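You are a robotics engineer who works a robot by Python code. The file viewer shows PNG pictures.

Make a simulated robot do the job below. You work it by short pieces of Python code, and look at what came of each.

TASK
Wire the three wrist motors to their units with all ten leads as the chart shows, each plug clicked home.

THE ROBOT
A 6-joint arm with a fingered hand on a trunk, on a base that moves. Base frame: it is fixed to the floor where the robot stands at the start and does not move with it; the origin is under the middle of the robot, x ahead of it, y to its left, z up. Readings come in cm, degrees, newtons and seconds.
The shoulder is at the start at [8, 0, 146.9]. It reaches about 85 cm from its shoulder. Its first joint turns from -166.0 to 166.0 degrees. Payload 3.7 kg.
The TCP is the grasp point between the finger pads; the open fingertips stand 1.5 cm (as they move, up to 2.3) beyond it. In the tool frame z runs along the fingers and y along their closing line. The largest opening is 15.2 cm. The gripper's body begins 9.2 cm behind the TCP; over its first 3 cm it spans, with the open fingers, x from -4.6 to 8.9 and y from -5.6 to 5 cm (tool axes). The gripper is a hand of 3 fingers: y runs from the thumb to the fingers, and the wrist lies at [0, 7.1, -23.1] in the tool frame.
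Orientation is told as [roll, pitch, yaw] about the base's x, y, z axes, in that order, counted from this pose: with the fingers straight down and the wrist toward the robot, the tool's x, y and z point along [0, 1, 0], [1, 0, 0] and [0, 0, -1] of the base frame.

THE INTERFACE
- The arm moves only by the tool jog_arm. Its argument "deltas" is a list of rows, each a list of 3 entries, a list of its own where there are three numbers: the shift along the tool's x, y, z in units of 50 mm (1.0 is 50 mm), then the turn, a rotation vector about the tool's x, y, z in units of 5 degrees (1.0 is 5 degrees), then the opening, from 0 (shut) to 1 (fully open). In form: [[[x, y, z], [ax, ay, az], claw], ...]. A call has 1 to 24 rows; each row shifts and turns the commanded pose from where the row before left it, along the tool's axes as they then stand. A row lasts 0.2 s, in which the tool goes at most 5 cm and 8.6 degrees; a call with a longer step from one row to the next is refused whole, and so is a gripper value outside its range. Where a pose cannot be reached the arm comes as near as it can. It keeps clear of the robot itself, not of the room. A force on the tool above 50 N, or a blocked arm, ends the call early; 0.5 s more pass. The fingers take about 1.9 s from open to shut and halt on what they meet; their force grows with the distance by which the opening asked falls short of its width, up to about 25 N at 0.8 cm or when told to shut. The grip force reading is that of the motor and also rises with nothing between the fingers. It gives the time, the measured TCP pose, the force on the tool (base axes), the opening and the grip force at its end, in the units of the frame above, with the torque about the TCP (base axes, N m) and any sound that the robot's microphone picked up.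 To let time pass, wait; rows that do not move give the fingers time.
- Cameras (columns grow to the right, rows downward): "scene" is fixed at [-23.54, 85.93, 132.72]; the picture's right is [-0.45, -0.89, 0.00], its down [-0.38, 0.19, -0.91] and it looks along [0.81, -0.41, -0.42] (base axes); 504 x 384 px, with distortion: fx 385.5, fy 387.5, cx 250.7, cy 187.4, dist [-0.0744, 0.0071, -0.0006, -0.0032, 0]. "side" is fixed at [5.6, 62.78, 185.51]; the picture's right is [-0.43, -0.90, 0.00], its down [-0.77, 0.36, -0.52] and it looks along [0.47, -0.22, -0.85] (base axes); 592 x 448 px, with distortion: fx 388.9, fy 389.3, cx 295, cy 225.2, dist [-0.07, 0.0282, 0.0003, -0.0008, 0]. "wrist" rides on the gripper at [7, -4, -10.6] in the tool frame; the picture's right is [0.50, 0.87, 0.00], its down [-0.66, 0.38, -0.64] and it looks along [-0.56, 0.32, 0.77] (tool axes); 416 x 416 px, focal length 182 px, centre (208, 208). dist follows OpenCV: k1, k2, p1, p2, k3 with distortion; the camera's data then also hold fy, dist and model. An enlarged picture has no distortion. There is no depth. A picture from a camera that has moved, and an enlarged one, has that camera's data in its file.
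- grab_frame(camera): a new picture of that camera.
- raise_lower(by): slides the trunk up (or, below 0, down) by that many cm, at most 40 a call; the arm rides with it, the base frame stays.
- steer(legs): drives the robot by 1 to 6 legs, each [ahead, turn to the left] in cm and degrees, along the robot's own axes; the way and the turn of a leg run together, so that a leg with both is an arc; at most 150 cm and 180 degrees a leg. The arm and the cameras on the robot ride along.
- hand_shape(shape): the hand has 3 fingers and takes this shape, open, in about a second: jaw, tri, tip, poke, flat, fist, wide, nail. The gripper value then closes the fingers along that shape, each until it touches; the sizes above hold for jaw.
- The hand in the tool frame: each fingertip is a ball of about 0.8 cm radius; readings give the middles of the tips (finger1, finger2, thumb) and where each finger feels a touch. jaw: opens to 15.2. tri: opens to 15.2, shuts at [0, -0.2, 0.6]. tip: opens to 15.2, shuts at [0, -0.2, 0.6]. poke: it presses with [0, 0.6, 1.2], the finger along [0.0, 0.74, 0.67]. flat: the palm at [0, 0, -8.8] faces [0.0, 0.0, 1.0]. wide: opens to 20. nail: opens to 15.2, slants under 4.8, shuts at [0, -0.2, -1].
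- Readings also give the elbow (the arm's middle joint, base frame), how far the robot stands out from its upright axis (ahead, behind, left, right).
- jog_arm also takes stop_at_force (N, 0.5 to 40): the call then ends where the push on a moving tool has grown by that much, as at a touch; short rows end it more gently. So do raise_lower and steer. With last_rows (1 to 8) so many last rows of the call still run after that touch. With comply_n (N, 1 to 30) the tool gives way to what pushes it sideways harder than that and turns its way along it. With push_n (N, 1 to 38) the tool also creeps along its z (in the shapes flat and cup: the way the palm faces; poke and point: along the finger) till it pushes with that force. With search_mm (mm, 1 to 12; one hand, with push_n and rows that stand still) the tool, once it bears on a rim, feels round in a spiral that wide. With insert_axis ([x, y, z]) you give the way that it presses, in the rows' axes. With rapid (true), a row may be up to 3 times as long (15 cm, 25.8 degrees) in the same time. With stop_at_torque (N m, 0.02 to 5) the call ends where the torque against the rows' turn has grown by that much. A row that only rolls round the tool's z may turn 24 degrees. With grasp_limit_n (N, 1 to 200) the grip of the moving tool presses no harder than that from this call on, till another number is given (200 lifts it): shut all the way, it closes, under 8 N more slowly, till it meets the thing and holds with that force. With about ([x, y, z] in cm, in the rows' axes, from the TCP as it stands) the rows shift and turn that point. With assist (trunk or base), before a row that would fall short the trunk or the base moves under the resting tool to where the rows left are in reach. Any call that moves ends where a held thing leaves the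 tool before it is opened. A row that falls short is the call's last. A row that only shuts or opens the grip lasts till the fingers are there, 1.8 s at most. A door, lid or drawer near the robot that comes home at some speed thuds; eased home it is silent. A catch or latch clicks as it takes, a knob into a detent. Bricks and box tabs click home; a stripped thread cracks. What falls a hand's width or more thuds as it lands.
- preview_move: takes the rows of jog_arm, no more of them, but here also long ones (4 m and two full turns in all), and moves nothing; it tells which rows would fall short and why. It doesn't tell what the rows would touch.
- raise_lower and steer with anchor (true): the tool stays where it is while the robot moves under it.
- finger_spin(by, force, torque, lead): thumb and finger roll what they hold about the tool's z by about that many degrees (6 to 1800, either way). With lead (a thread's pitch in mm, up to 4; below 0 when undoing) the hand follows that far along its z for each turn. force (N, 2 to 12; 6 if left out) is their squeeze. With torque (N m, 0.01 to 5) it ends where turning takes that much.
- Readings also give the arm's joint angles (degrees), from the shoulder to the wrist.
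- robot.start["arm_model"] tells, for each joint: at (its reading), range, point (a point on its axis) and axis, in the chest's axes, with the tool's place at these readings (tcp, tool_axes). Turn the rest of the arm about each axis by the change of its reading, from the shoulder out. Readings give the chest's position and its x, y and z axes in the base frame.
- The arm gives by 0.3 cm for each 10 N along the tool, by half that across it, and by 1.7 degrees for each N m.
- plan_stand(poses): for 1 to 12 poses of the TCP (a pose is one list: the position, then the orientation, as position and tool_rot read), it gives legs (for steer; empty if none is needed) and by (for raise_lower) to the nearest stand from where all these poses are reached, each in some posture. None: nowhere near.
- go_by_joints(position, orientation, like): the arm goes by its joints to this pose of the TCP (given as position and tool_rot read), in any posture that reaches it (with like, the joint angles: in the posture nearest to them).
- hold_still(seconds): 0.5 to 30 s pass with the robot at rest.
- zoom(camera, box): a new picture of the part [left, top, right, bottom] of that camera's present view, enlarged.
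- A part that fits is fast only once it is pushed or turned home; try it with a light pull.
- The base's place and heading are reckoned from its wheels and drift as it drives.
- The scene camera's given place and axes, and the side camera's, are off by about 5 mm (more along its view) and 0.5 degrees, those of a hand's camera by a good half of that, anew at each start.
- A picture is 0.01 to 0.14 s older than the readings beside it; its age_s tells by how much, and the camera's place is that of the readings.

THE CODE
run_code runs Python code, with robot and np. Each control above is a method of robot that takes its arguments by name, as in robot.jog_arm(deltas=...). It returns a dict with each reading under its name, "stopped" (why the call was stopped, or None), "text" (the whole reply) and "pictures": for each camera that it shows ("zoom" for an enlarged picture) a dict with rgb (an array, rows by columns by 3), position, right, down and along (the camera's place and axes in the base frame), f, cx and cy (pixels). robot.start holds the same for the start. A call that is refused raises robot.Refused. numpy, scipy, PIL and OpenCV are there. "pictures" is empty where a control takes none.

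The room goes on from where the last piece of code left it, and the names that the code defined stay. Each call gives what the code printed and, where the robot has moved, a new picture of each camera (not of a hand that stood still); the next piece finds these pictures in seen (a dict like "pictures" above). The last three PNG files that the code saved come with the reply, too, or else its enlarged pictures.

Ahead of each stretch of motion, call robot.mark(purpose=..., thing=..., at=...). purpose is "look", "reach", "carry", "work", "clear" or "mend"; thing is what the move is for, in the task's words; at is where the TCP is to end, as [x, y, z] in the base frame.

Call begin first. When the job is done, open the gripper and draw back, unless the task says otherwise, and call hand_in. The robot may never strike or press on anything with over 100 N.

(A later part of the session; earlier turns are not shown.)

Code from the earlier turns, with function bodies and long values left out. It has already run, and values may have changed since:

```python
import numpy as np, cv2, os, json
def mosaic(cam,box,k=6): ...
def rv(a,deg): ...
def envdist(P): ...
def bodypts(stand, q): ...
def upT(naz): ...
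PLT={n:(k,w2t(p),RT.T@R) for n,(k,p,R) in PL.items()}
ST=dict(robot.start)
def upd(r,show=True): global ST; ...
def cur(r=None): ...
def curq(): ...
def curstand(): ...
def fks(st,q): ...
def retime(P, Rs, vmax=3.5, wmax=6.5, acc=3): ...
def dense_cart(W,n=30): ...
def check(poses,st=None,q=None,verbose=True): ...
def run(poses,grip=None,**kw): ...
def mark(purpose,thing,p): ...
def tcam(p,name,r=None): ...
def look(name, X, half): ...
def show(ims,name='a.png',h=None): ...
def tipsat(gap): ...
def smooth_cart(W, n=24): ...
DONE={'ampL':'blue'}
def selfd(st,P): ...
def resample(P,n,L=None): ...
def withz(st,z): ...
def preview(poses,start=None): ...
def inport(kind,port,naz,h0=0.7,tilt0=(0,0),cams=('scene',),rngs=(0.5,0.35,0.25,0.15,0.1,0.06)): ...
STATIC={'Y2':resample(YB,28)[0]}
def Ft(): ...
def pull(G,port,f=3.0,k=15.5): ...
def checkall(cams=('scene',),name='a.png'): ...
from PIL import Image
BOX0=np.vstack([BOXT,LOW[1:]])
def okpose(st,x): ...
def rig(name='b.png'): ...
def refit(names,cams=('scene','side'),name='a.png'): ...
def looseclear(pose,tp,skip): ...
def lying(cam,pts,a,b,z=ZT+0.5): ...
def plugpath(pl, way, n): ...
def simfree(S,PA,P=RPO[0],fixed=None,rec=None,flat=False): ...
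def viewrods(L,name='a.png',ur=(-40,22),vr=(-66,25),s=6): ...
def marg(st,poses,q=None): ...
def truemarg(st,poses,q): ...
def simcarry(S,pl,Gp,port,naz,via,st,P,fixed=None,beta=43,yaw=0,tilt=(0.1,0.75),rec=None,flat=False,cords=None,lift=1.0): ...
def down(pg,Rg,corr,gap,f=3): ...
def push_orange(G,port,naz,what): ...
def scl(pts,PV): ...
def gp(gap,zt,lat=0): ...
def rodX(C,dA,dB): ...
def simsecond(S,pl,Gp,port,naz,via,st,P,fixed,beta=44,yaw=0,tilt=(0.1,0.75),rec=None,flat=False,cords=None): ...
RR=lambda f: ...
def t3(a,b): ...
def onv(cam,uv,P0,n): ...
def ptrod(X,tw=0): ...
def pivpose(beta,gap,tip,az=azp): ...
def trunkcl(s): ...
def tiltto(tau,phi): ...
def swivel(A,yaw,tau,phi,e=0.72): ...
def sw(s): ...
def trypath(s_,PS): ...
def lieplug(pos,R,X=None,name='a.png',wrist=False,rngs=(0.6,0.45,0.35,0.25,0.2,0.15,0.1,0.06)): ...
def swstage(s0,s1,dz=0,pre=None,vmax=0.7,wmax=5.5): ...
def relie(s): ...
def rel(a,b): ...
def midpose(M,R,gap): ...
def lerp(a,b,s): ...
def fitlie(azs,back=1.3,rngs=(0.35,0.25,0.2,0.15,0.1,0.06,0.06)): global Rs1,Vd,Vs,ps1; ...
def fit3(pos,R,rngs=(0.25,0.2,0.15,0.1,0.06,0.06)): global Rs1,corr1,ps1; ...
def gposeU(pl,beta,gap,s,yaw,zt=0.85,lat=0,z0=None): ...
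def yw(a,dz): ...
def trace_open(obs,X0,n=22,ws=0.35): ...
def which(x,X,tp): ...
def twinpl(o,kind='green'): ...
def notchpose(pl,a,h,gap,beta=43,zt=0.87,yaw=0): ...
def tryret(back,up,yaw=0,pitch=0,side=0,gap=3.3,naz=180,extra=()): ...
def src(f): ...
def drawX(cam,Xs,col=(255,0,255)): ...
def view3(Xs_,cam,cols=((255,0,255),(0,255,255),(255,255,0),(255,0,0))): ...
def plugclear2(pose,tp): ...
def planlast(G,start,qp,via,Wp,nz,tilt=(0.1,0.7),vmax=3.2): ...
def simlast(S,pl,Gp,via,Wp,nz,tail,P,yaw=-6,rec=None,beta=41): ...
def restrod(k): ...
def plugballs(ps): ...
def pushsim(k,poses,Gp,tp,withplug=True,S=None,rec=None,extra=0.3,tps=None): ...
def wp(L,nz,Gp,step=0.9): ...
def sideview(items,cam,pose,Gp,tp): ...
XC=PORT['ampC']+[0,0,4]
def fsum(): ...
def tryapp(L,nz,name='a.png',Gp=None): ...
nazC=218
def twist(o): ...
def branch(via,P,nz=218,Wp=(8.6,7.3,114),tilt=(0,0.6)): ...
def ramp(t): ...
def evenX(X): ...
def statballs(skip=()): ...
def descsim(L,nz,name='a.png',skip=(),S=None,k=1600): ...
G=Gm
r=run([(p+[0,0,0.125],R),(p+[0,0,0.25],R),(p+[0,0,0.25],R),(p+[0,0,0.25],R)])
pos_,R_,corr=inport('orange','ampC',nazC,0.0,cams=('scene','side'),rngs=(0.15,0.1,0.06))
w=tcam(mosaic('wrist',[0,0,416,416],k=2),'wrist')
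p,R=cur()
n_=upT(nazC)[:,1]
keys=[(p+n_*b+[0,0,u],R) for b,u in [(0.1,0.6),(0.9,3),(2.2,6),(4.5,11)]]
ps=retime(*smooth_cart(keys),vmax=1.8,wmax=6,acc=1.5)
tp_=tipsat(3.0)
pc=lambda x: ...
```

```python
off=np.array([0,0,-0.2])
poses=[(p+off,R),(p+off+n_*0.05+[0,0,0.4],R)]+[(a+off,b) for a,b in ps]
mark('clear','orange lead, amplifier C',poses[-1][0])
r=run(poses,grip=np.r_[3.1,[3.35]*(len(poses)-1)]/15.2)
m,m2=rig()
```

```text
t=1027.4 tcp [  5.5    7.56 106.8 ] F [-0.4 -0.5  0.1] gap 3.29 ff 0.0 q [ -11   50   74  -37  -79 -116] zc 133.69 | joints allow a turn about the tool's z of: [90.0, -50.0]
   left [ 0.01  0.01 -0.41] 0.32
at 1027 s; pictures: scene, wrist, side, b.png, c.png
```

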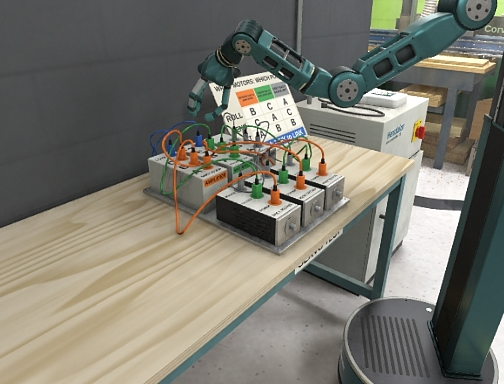

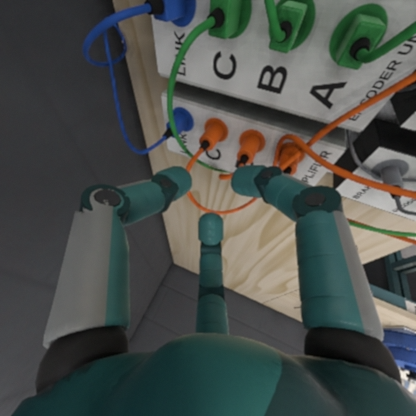

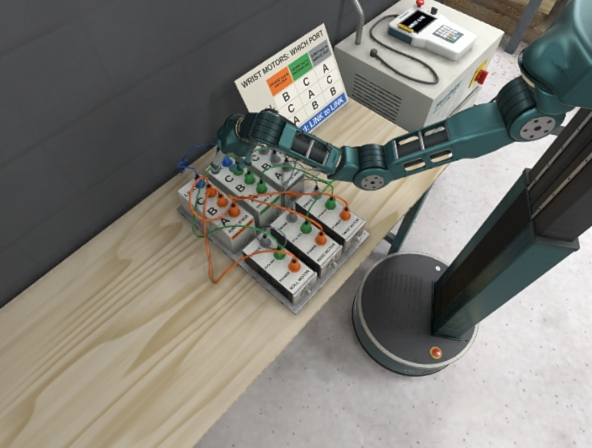

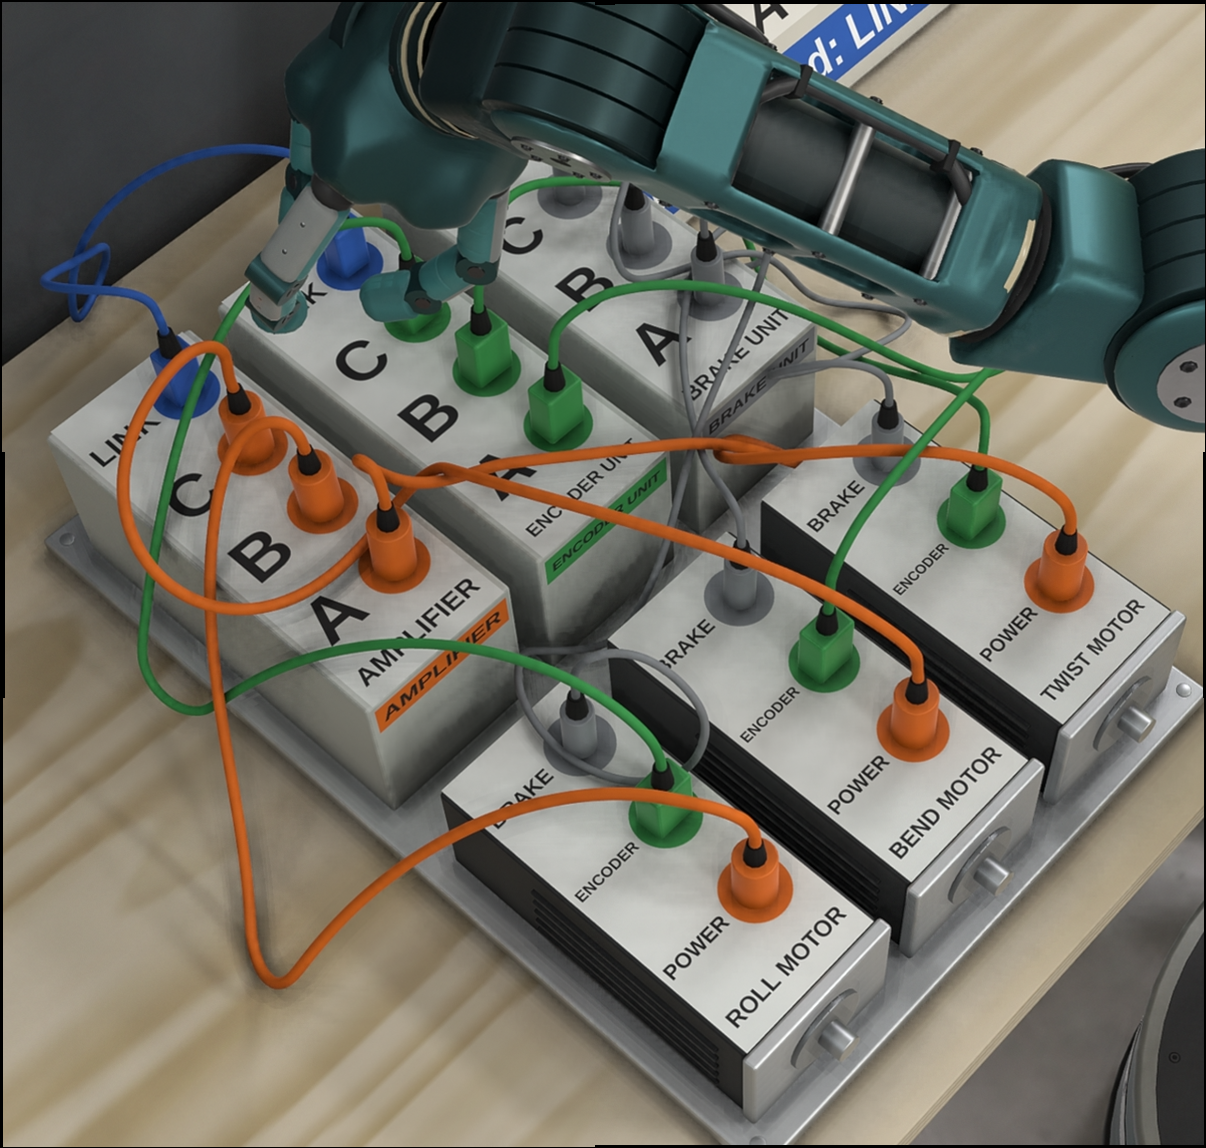

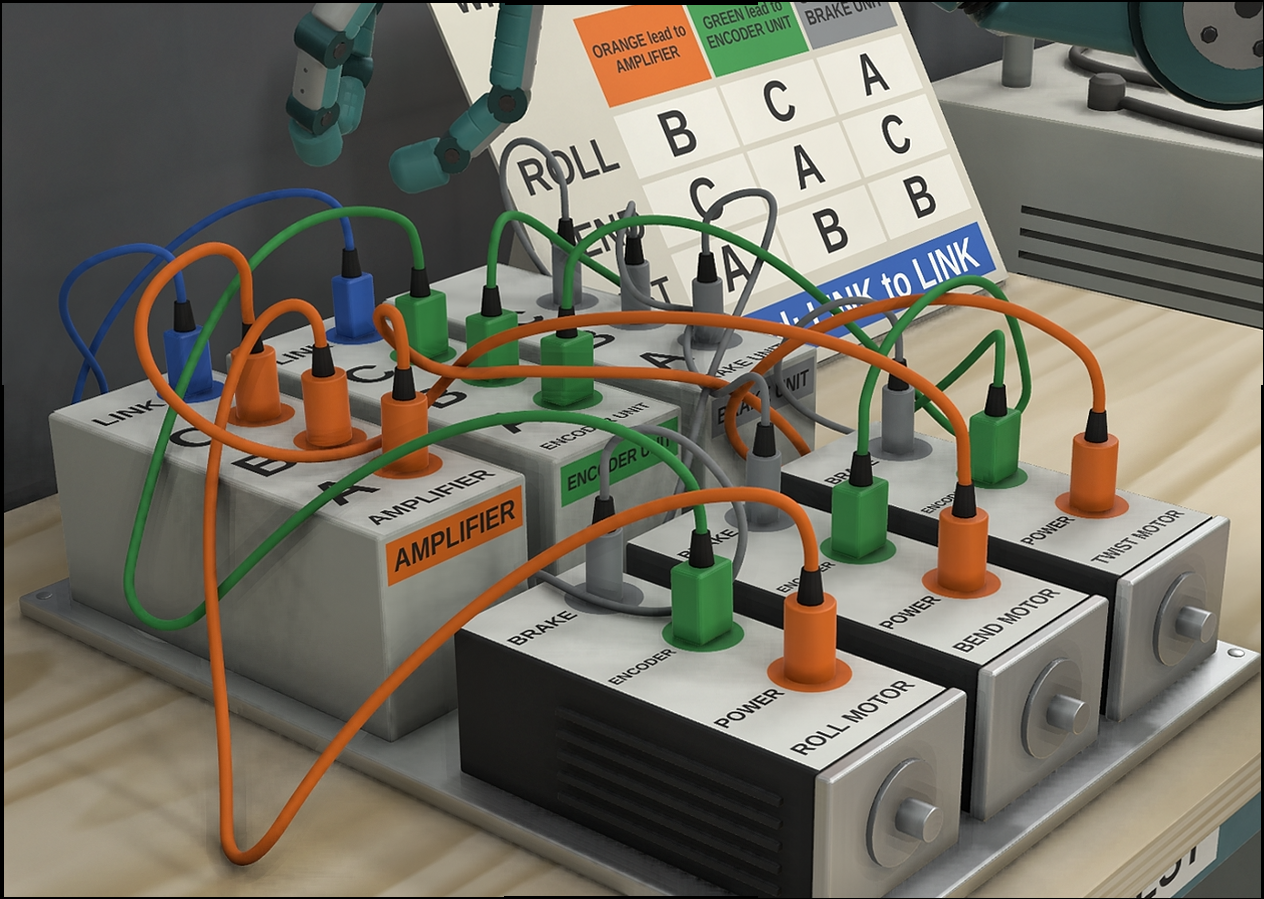

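```python
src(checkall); print(len(DONE)); checkall(('scene','side'))
```

```text
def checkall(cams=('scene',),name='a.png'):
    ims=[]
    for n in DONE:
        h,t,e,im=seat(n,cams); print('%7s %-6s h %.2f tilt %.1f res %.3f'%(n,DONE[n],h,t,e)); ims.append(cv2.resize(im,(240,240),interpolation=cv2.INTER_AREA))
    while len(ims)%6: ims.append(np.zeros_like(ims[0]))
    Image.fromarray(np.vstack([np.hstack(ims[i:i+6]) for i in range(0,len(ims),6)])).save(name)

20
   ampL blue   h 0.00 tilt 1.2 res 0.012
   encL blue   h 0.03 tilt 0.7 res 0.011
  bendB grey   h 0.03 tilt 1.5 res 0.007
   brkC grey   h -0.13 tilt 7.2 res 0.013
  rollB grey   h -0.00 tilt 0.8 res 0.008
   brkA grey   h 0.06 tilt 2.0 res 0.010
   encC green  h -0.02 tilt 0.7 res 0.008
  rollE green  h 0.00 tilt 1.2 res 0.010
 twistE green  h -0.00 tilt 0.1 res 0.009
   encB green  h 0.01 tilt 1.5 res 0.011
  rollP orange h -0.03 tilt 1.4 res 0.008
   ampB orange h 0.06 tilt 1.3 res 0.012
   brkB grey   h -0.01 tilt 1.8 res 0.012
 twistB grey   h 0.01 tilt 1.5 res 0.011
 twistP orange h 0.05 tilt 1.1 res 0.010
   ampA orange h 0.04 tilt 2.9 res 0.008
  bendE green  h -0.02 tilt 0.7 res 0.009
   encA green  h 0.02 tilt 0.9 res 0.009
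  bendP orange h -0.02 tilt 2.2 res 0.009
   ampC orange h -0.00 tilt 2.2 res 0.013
at 1027 s; pictures: a.png
```

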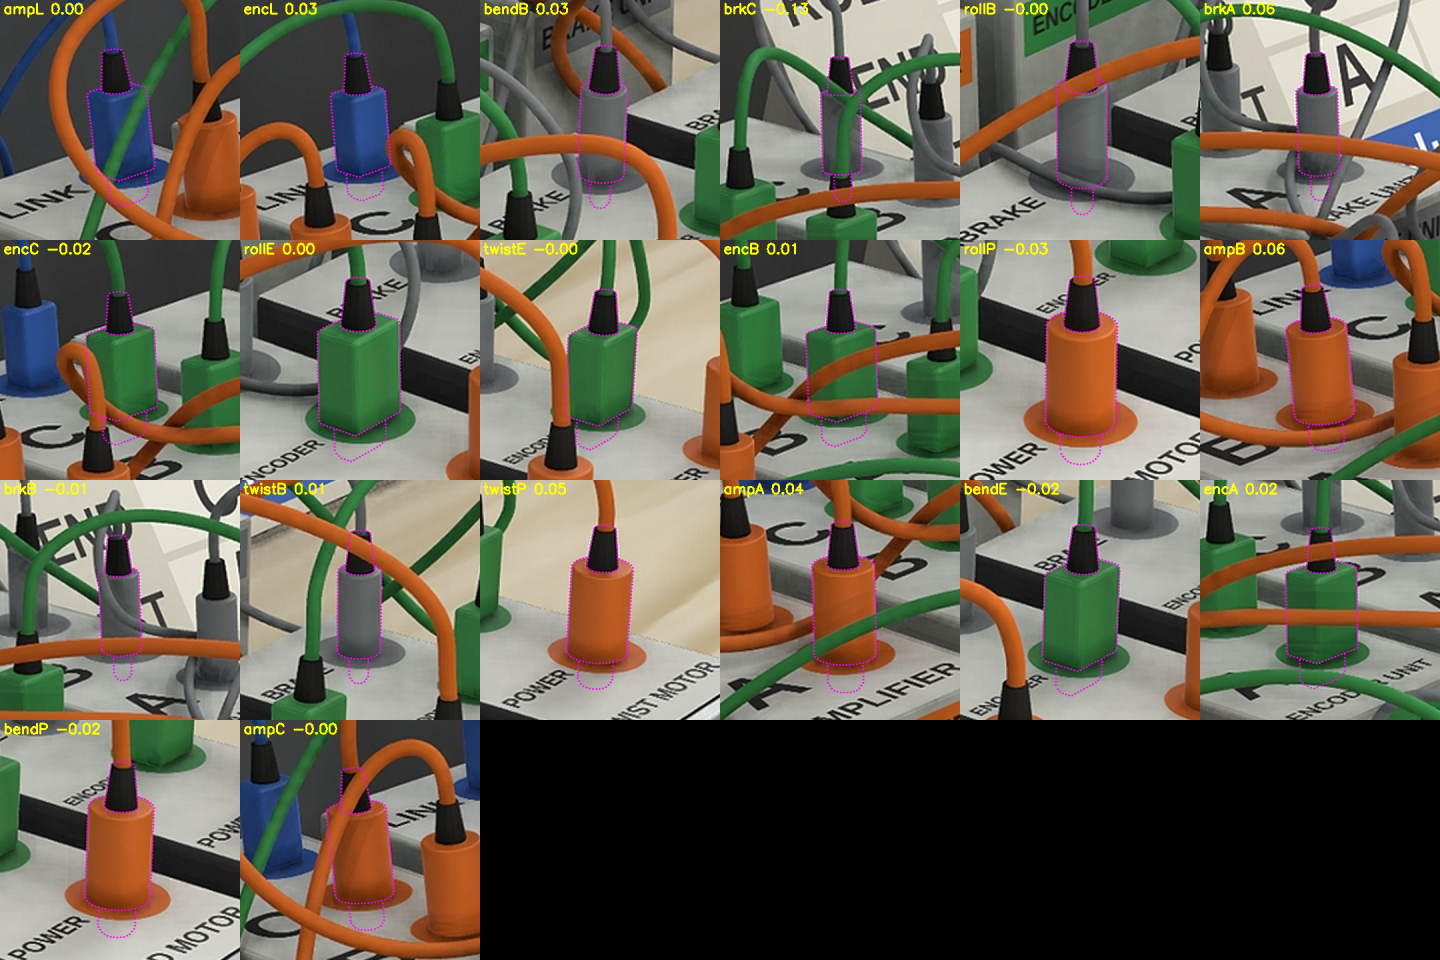

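```python
st=curstand(); p,R=cur(); best=[]
for P_ in [(-10,-28,112),(-12,-32,112),(-8,-32,114),(-14,-26,114)]:
    for yw in (0,-15,15):
        x=(np.array(P_,float),rv([0,0,1],yw)@R); b=okpose(st,x)
        if b: print(P_,yw,round(float(b[0])),b[1].round().astype(int).tolist())
```

```text
at 1027 s; pictures: none, as the robot has not moved
```

```python
for q_ in [(5,25,100,-35,-80,-130),(12,25,95,-30,-80,-130),(15,35,90,-25,-85,-135),(20,40,85,-20,-85,-135),(12,50,85,-25,-90,-130)]:
    pq,Rq=fks(st,np.array(q_,float)); P_,r_=bodypts(st,np.array(q_,float)); print(q_,pq.round(1),Rq[:,2].round(2),'env',(envdist(P_)-r_).min().round(1),'self',(selfd(st,P_)-r_).min().round(1))
print(R[:,2].round(2)); print(BOX0.round(0))
```

```text
(5, 25, 100, -35, -80, -130) [  2.7 -14.2  96.2] [ 0.32  0.08 -0.94] env 2.3 self 7.5
(12, 25, 95, -30, -80, -130) [  3.1 -18.7  92.7] [ 0.23  0.09 -0.97] env 3.4 self 7.5
(15, 35, 90, -25, -85, -135) [  6.7 -18.8  97.8] [ 0.18  0.13 -0.97] env 6.9 self 7.5
(20, 40, 85, -20, -85, -135) [  9.3 -21.2  99.7] [ 0.17  0.19 -0.97] env 10.4 self 7.5
(12, 50, 85, -25, -90, -130) [ 11.4 -13.4 109.6] [ 0.29  0.23 -0.93] env 12.7 self 7.5
[ 0.35  0.27 -0.9 ]
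[[ -34.   32.  -60.  130.   74.   82.]
 [ -31.   20.  -16.   19.   82.   83.]
 [  32.   60. -200.  200.    0.  250.]
 [ -16.   40. -133.  -72.    0.   90.]
 [  -5.   18.    8.   17.   82.   93.]
 [ -30.   -9.    8.   17.   82.   90.]
 [  -5.   18.   -3.    6.   82.   93.]
 [ -30.   -9.   -3.    6.   82.   90.]
 [  -5.   18.  -14.   -5.   82.   93.]
 [ -30.   -9.  -14.   -5.   82.   90.]
 [ -32.  -28.  -60.  -55.    0.   80.]
 [ -30.   30.  -59.  -56.   15.   22.]
 [ -19.   40. -133.  -72.   10.   63.]
 [ -16.   40. -133.  -72.    0.   90.]
 [ -25.  -16.  -81.  -75.   40.   56.]
 [ -21.  -16. -124. -114.   73.   84.]
 [ -12.   20. -125.  -76.   90.  100.]
 [  32.   60. -200.  200.    0.  250.]]
at 1027 s; pictures: none, as the robot has not moved
```

```python
s_=withz(st,st_z:=ST['chest position'][2]+13); p1=p+[0,0,13]
end=(p1+[-14,-14,0],R); b=okpose(s_,end); print(b)
ps=retime(*dense_cart([(p1,R),end]),vmax=3.0,wmax=6,acc=2); c=check(ps,st=s_,q=curq())
if b and c and c['m']>5:
    mark('clear','hand away from the wired rig',end[0])
    r=upd(robot.raise_lower(by=13))
    ps=retime(*dense_cart([cur(),(cur()[0]+[-14,-14,0],cur()[1])]),vmax=3.0,wmax=6,acc=2)
    if preview(ps): r=run(ps,grip=np.linspace(0.3,1,len(ps)),grasp_limit_n=200)
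    m,m2=rig(); checkall(('scene','side'))
```

```text
(np.float64(13.041694833164968), array([  -8.8571169 ,   24.4440251 ,  128.76319968,  -35.89979283,
       -101.95830517, -134.34977556]))
  rows 8 margins [153.  77.  18. 127.  13.  38.] hand 24.8 arm 16.8 maxdq 9 end [  -9.   24.  129.  -36. -102. -134.]
t=1029.5 tcp [  5.46   7.58 119.61] F [-0.  -0.6 -0.6] gap 3.29 ff 0.1 q [ -11   50   74  -37  -79 -116] zc 146.62 | 
   preview: every row is in reach
t=1031.6 tcp [ -8.54  -6.59 119.67] F [ 0.2 -0.8  0.6] gap 10.44 ff 0.0 q [  -8   25  129  -36 -102 -135] zc 146.62 | joints allow a turn about the tool's z of: [20.0, -40.0]
   left [ 0.    0.16 -0.06] 0.2
   ampL blue   h -0.00 tilt 1.2 res 0.012
   encL blue   h 0.03 tilt 0.6 res 0.010
  bendB grey   h 0.04 tilt 1.6 res 0.007
   brkC grey   h -0.04 tilt 0.7 res 0.013
  rollB grey   h -0.01 tilt 0.9 res 0.008
   brkA grey   h 0.07 tilt 2.1 res 0.009
   encC green  h -0.02 tilt 0.3 res 0.011
  rollE green  h 0.00 tilt 1.2 res 0.010
 twistE green  h -0.00 tilt 0.3 res 0.009
   encB green  h 0.01 tilt 1.5 res 0.010
  rollP orange h -0.04 tilt 1.4 res 0.008
   ampB orange h 0.06 tilt 1.3 res 0.013
   brkB grey   h -0.00 tilt 1.8 res 0.012
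 twistB grey   h 0.01 tilt 1.6 res 0.011
 twistP orange h 0.05 tilt 1.0 res 0.010
   ampA orange h 0.04 tilt 3.0 res 0.009
  bendE green  h -0.02 tilt 0.8 res 0.008
   encA green  h 0.02 tilt 1.0 res 0.007
  bendP orange h -0.02 tilt 2.2 res 0.009
   ampC orange h -0.01 tilt 2.3 res 0.014
at 1032 s; pictures: scene, wrist, side, b.png, c.png, a.png
```

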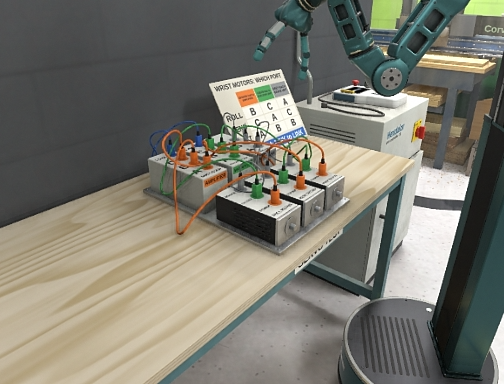

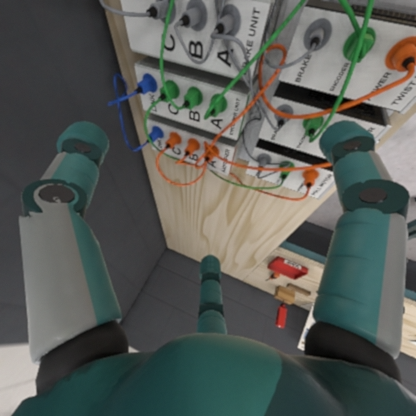

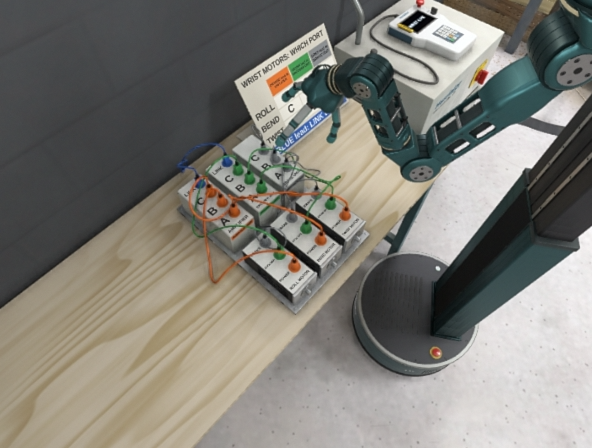

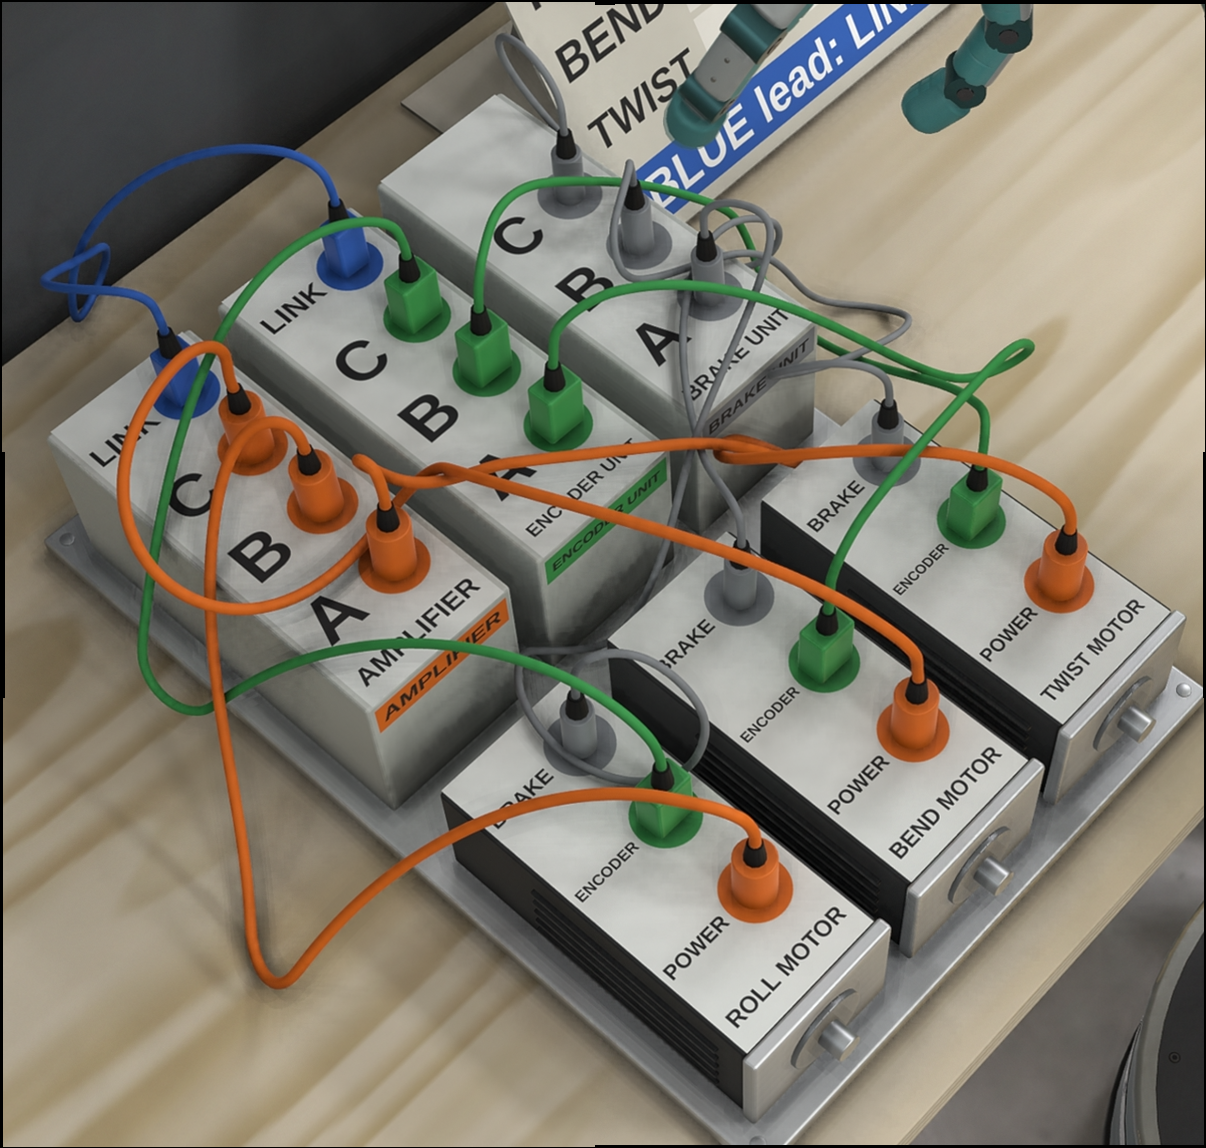

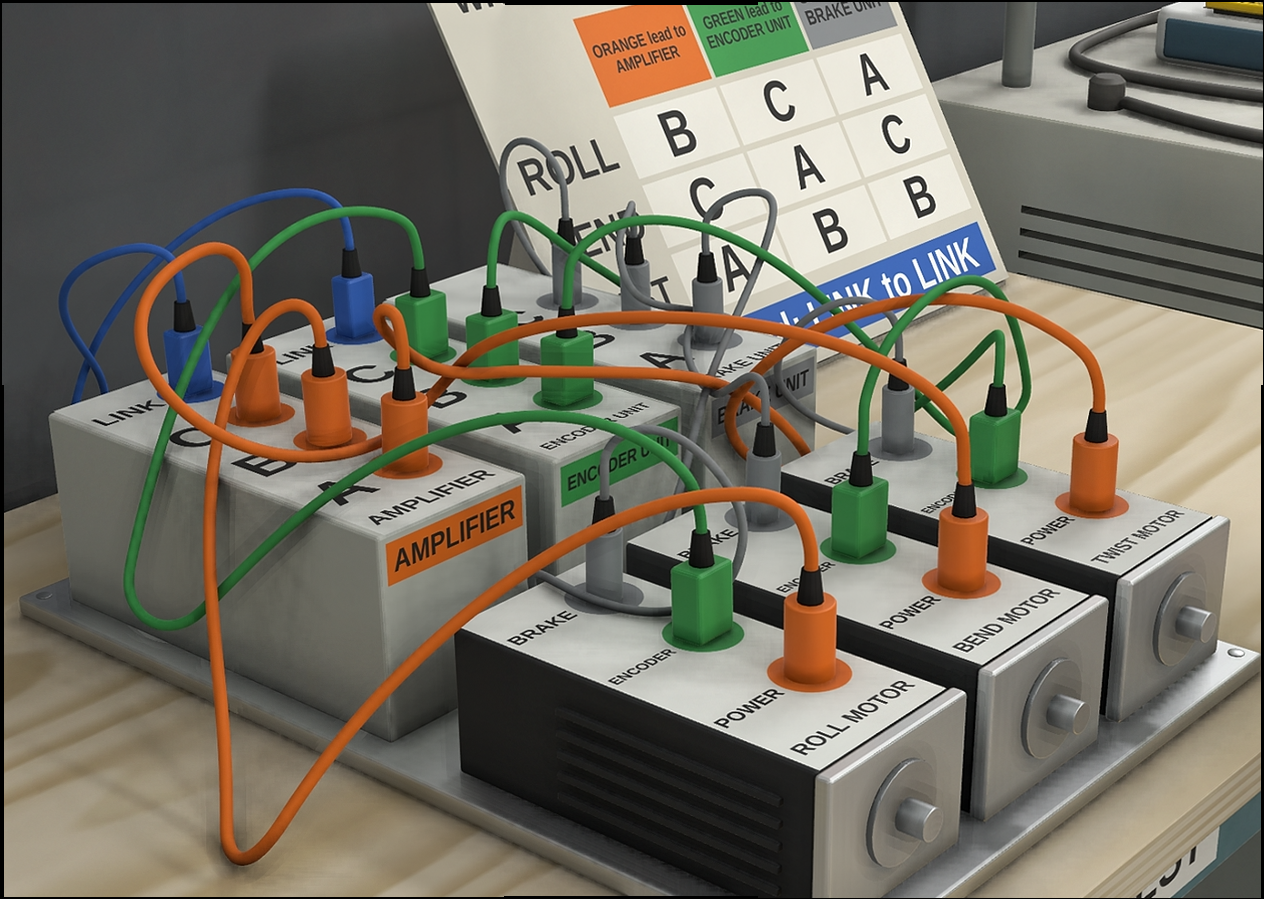

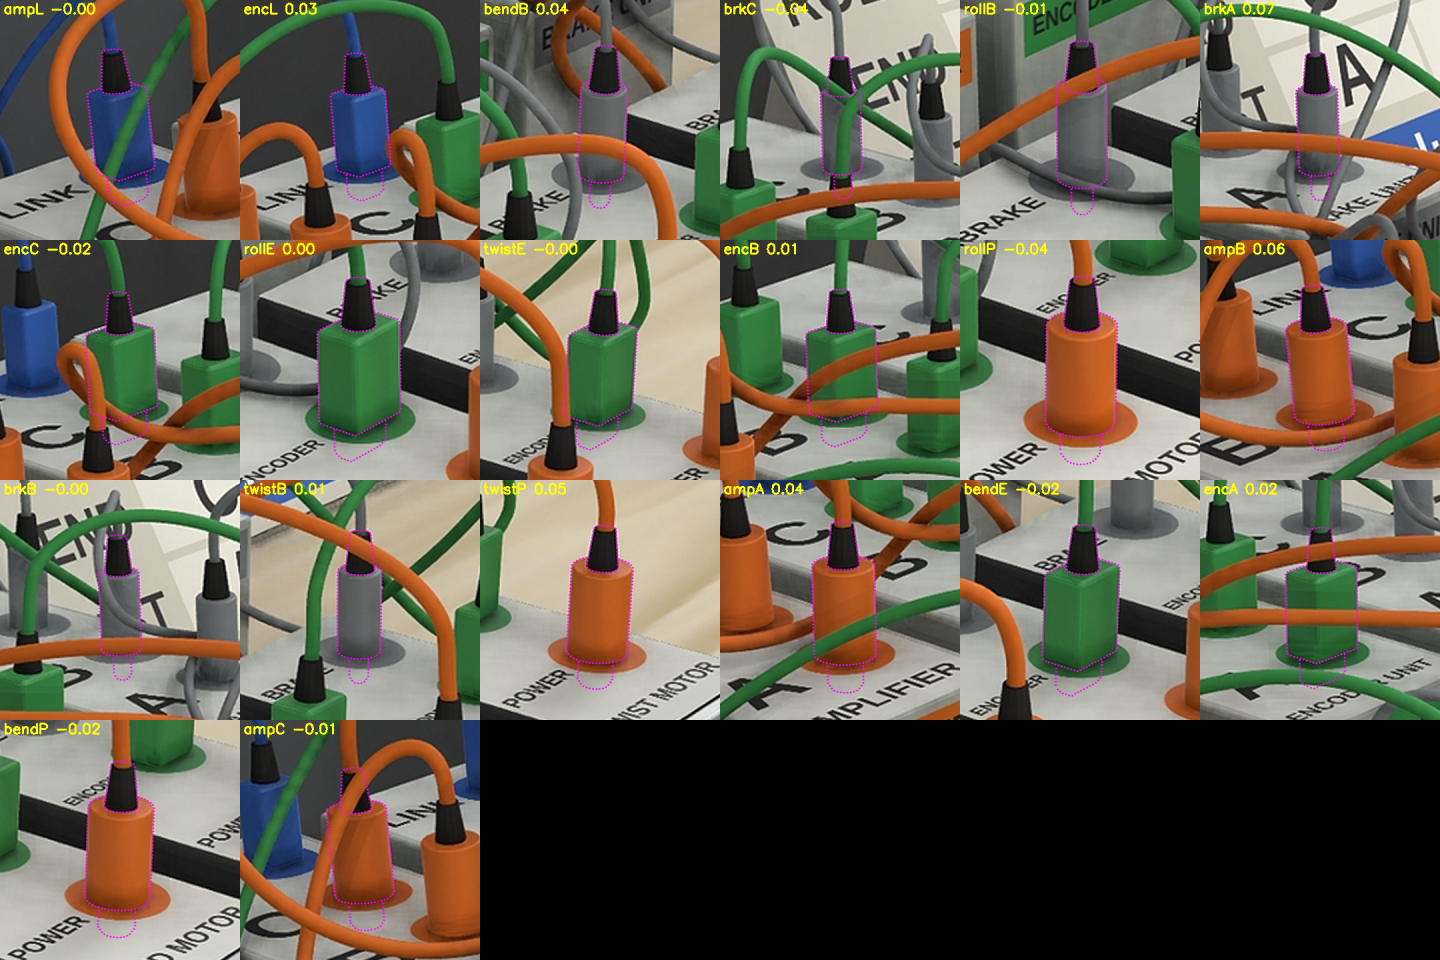

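```python
w=tcam(mosaic('wrist',[90,0,416,200],k=4),'wrist'); Image.fromarray(w['rgb']).save('a.png')
s_=tcam(mosaic('side',[245,120,335,255]),'side'); Image.fromarray(cv2.resize(s_['rgb'],None,fx=1.5,fy=1.5,interpolation=cv2.INTER_CUBIC)).save('b.png')
a0=robot.start['pictures']; a1={k:robot.grab_frame(camera=k)['pictures'][k]['rgb'] for k in ('scene','side')}
Image.fromarray(np.vstack([np.hstack([a0['side']['rgb'],a1['side']]),np.hstack([cv2.resize(x,(592,451)) for x in (a0['scene']['rgb'],a1['scene'])])])).save('c.png')
```

```text
at 1032 s; pictures: a.png, b.png, c.png
```

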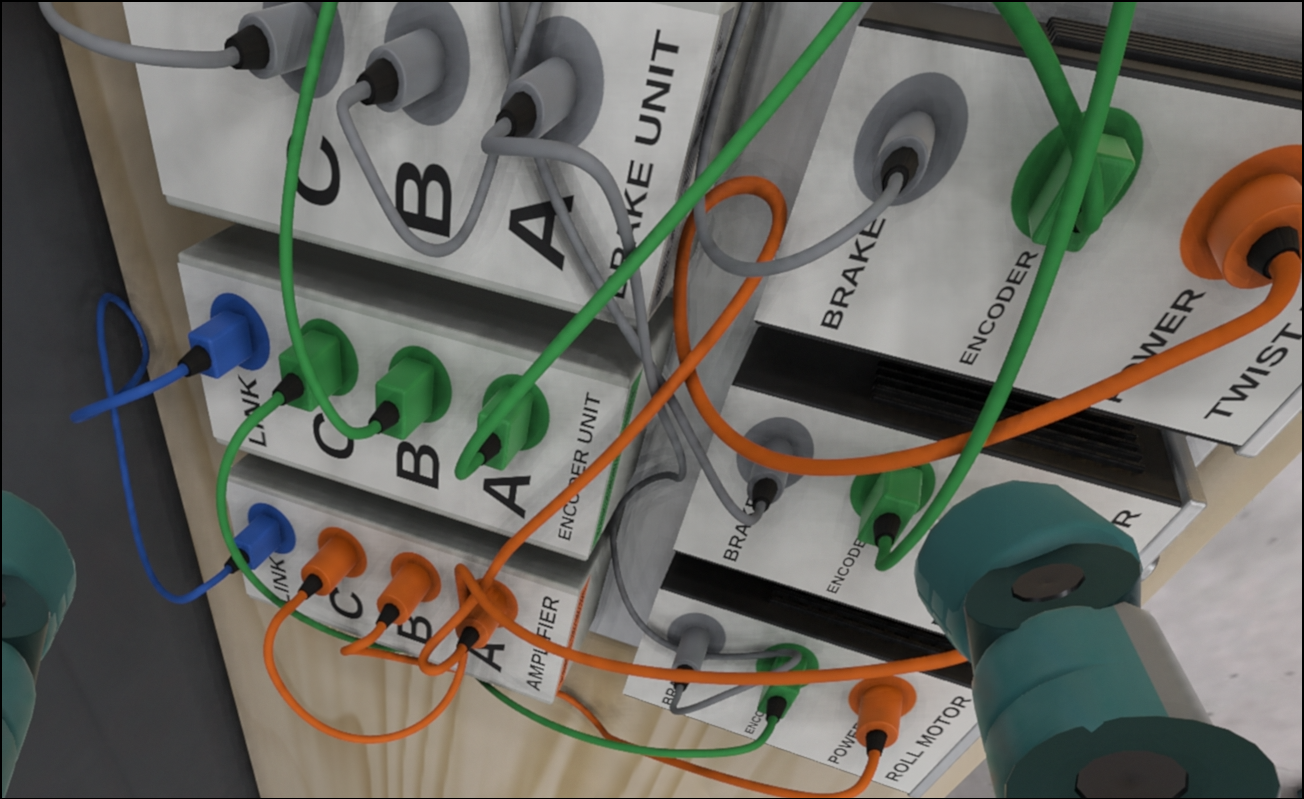

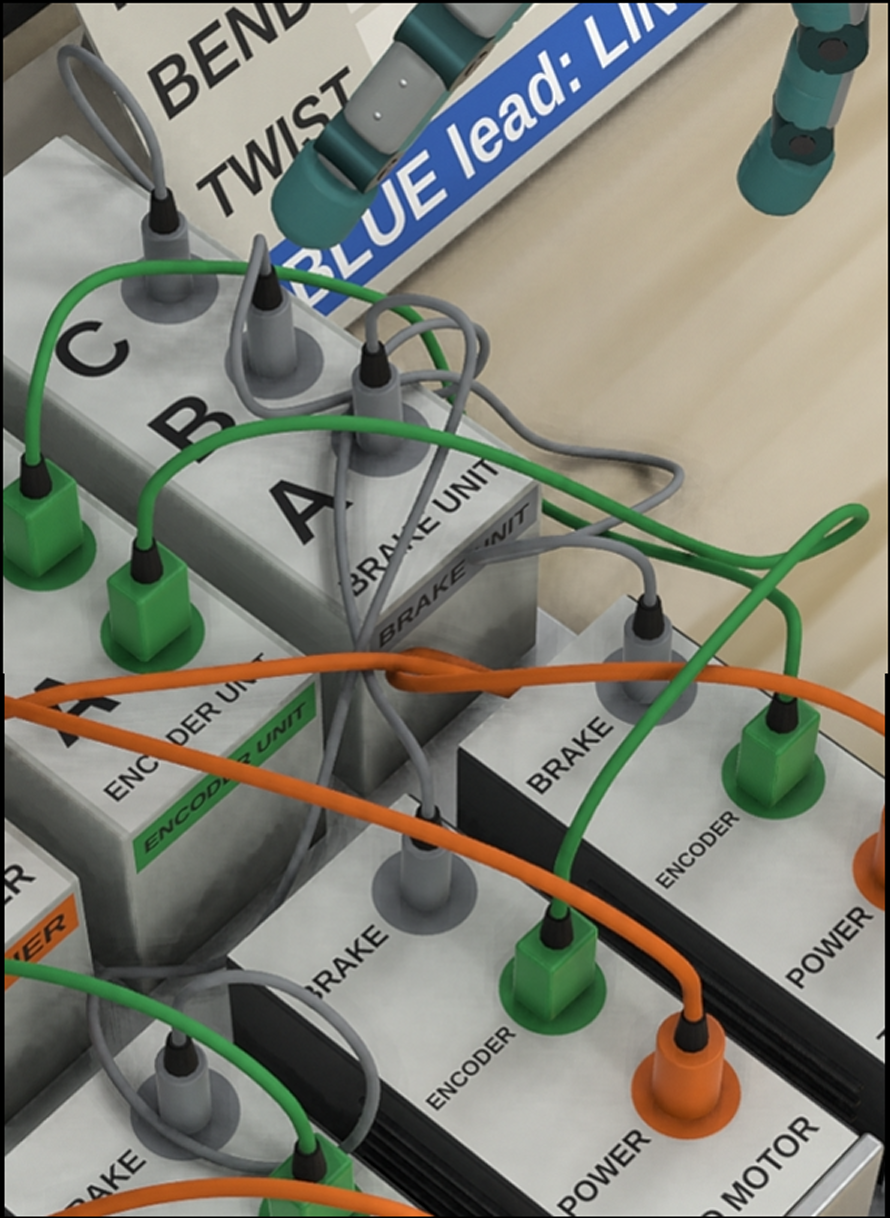

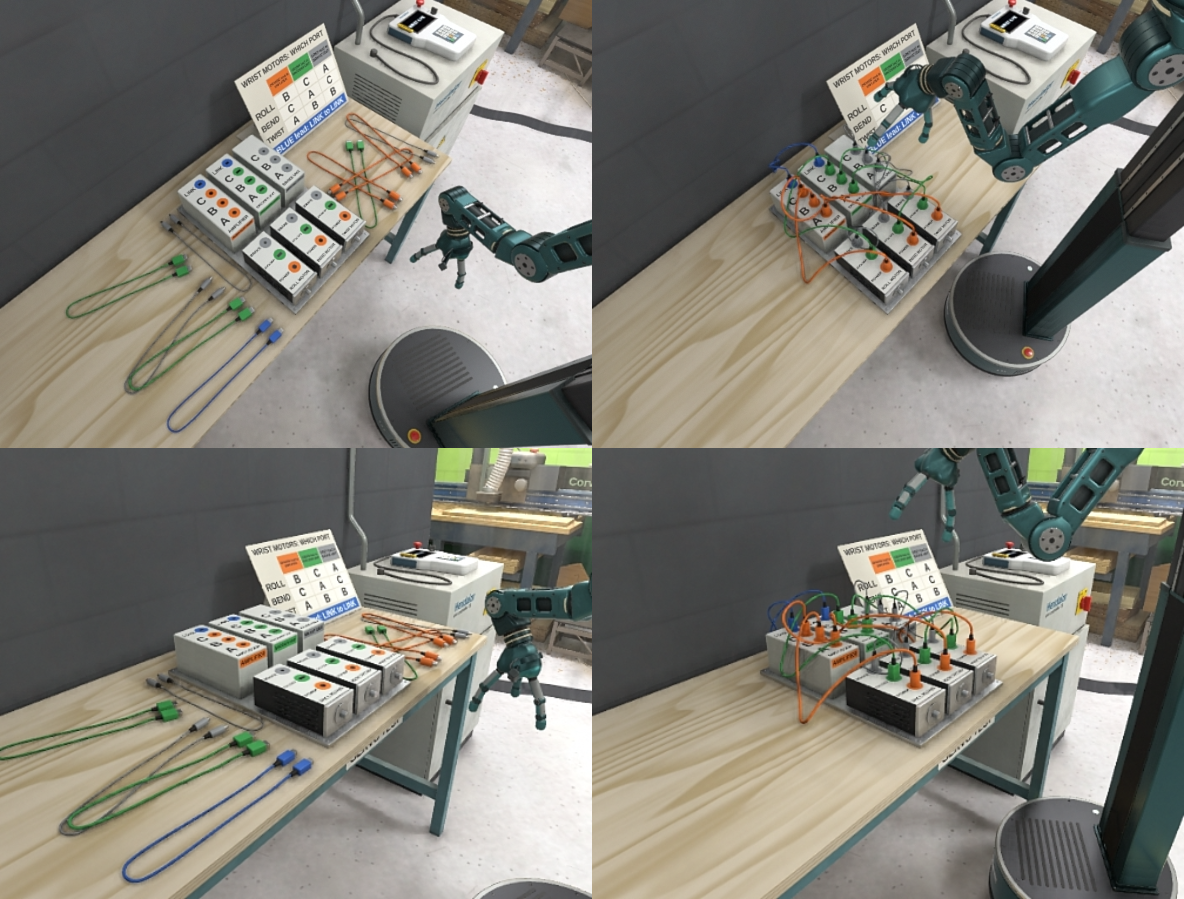

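Request:
hand_in()

```text
Handed in.
```

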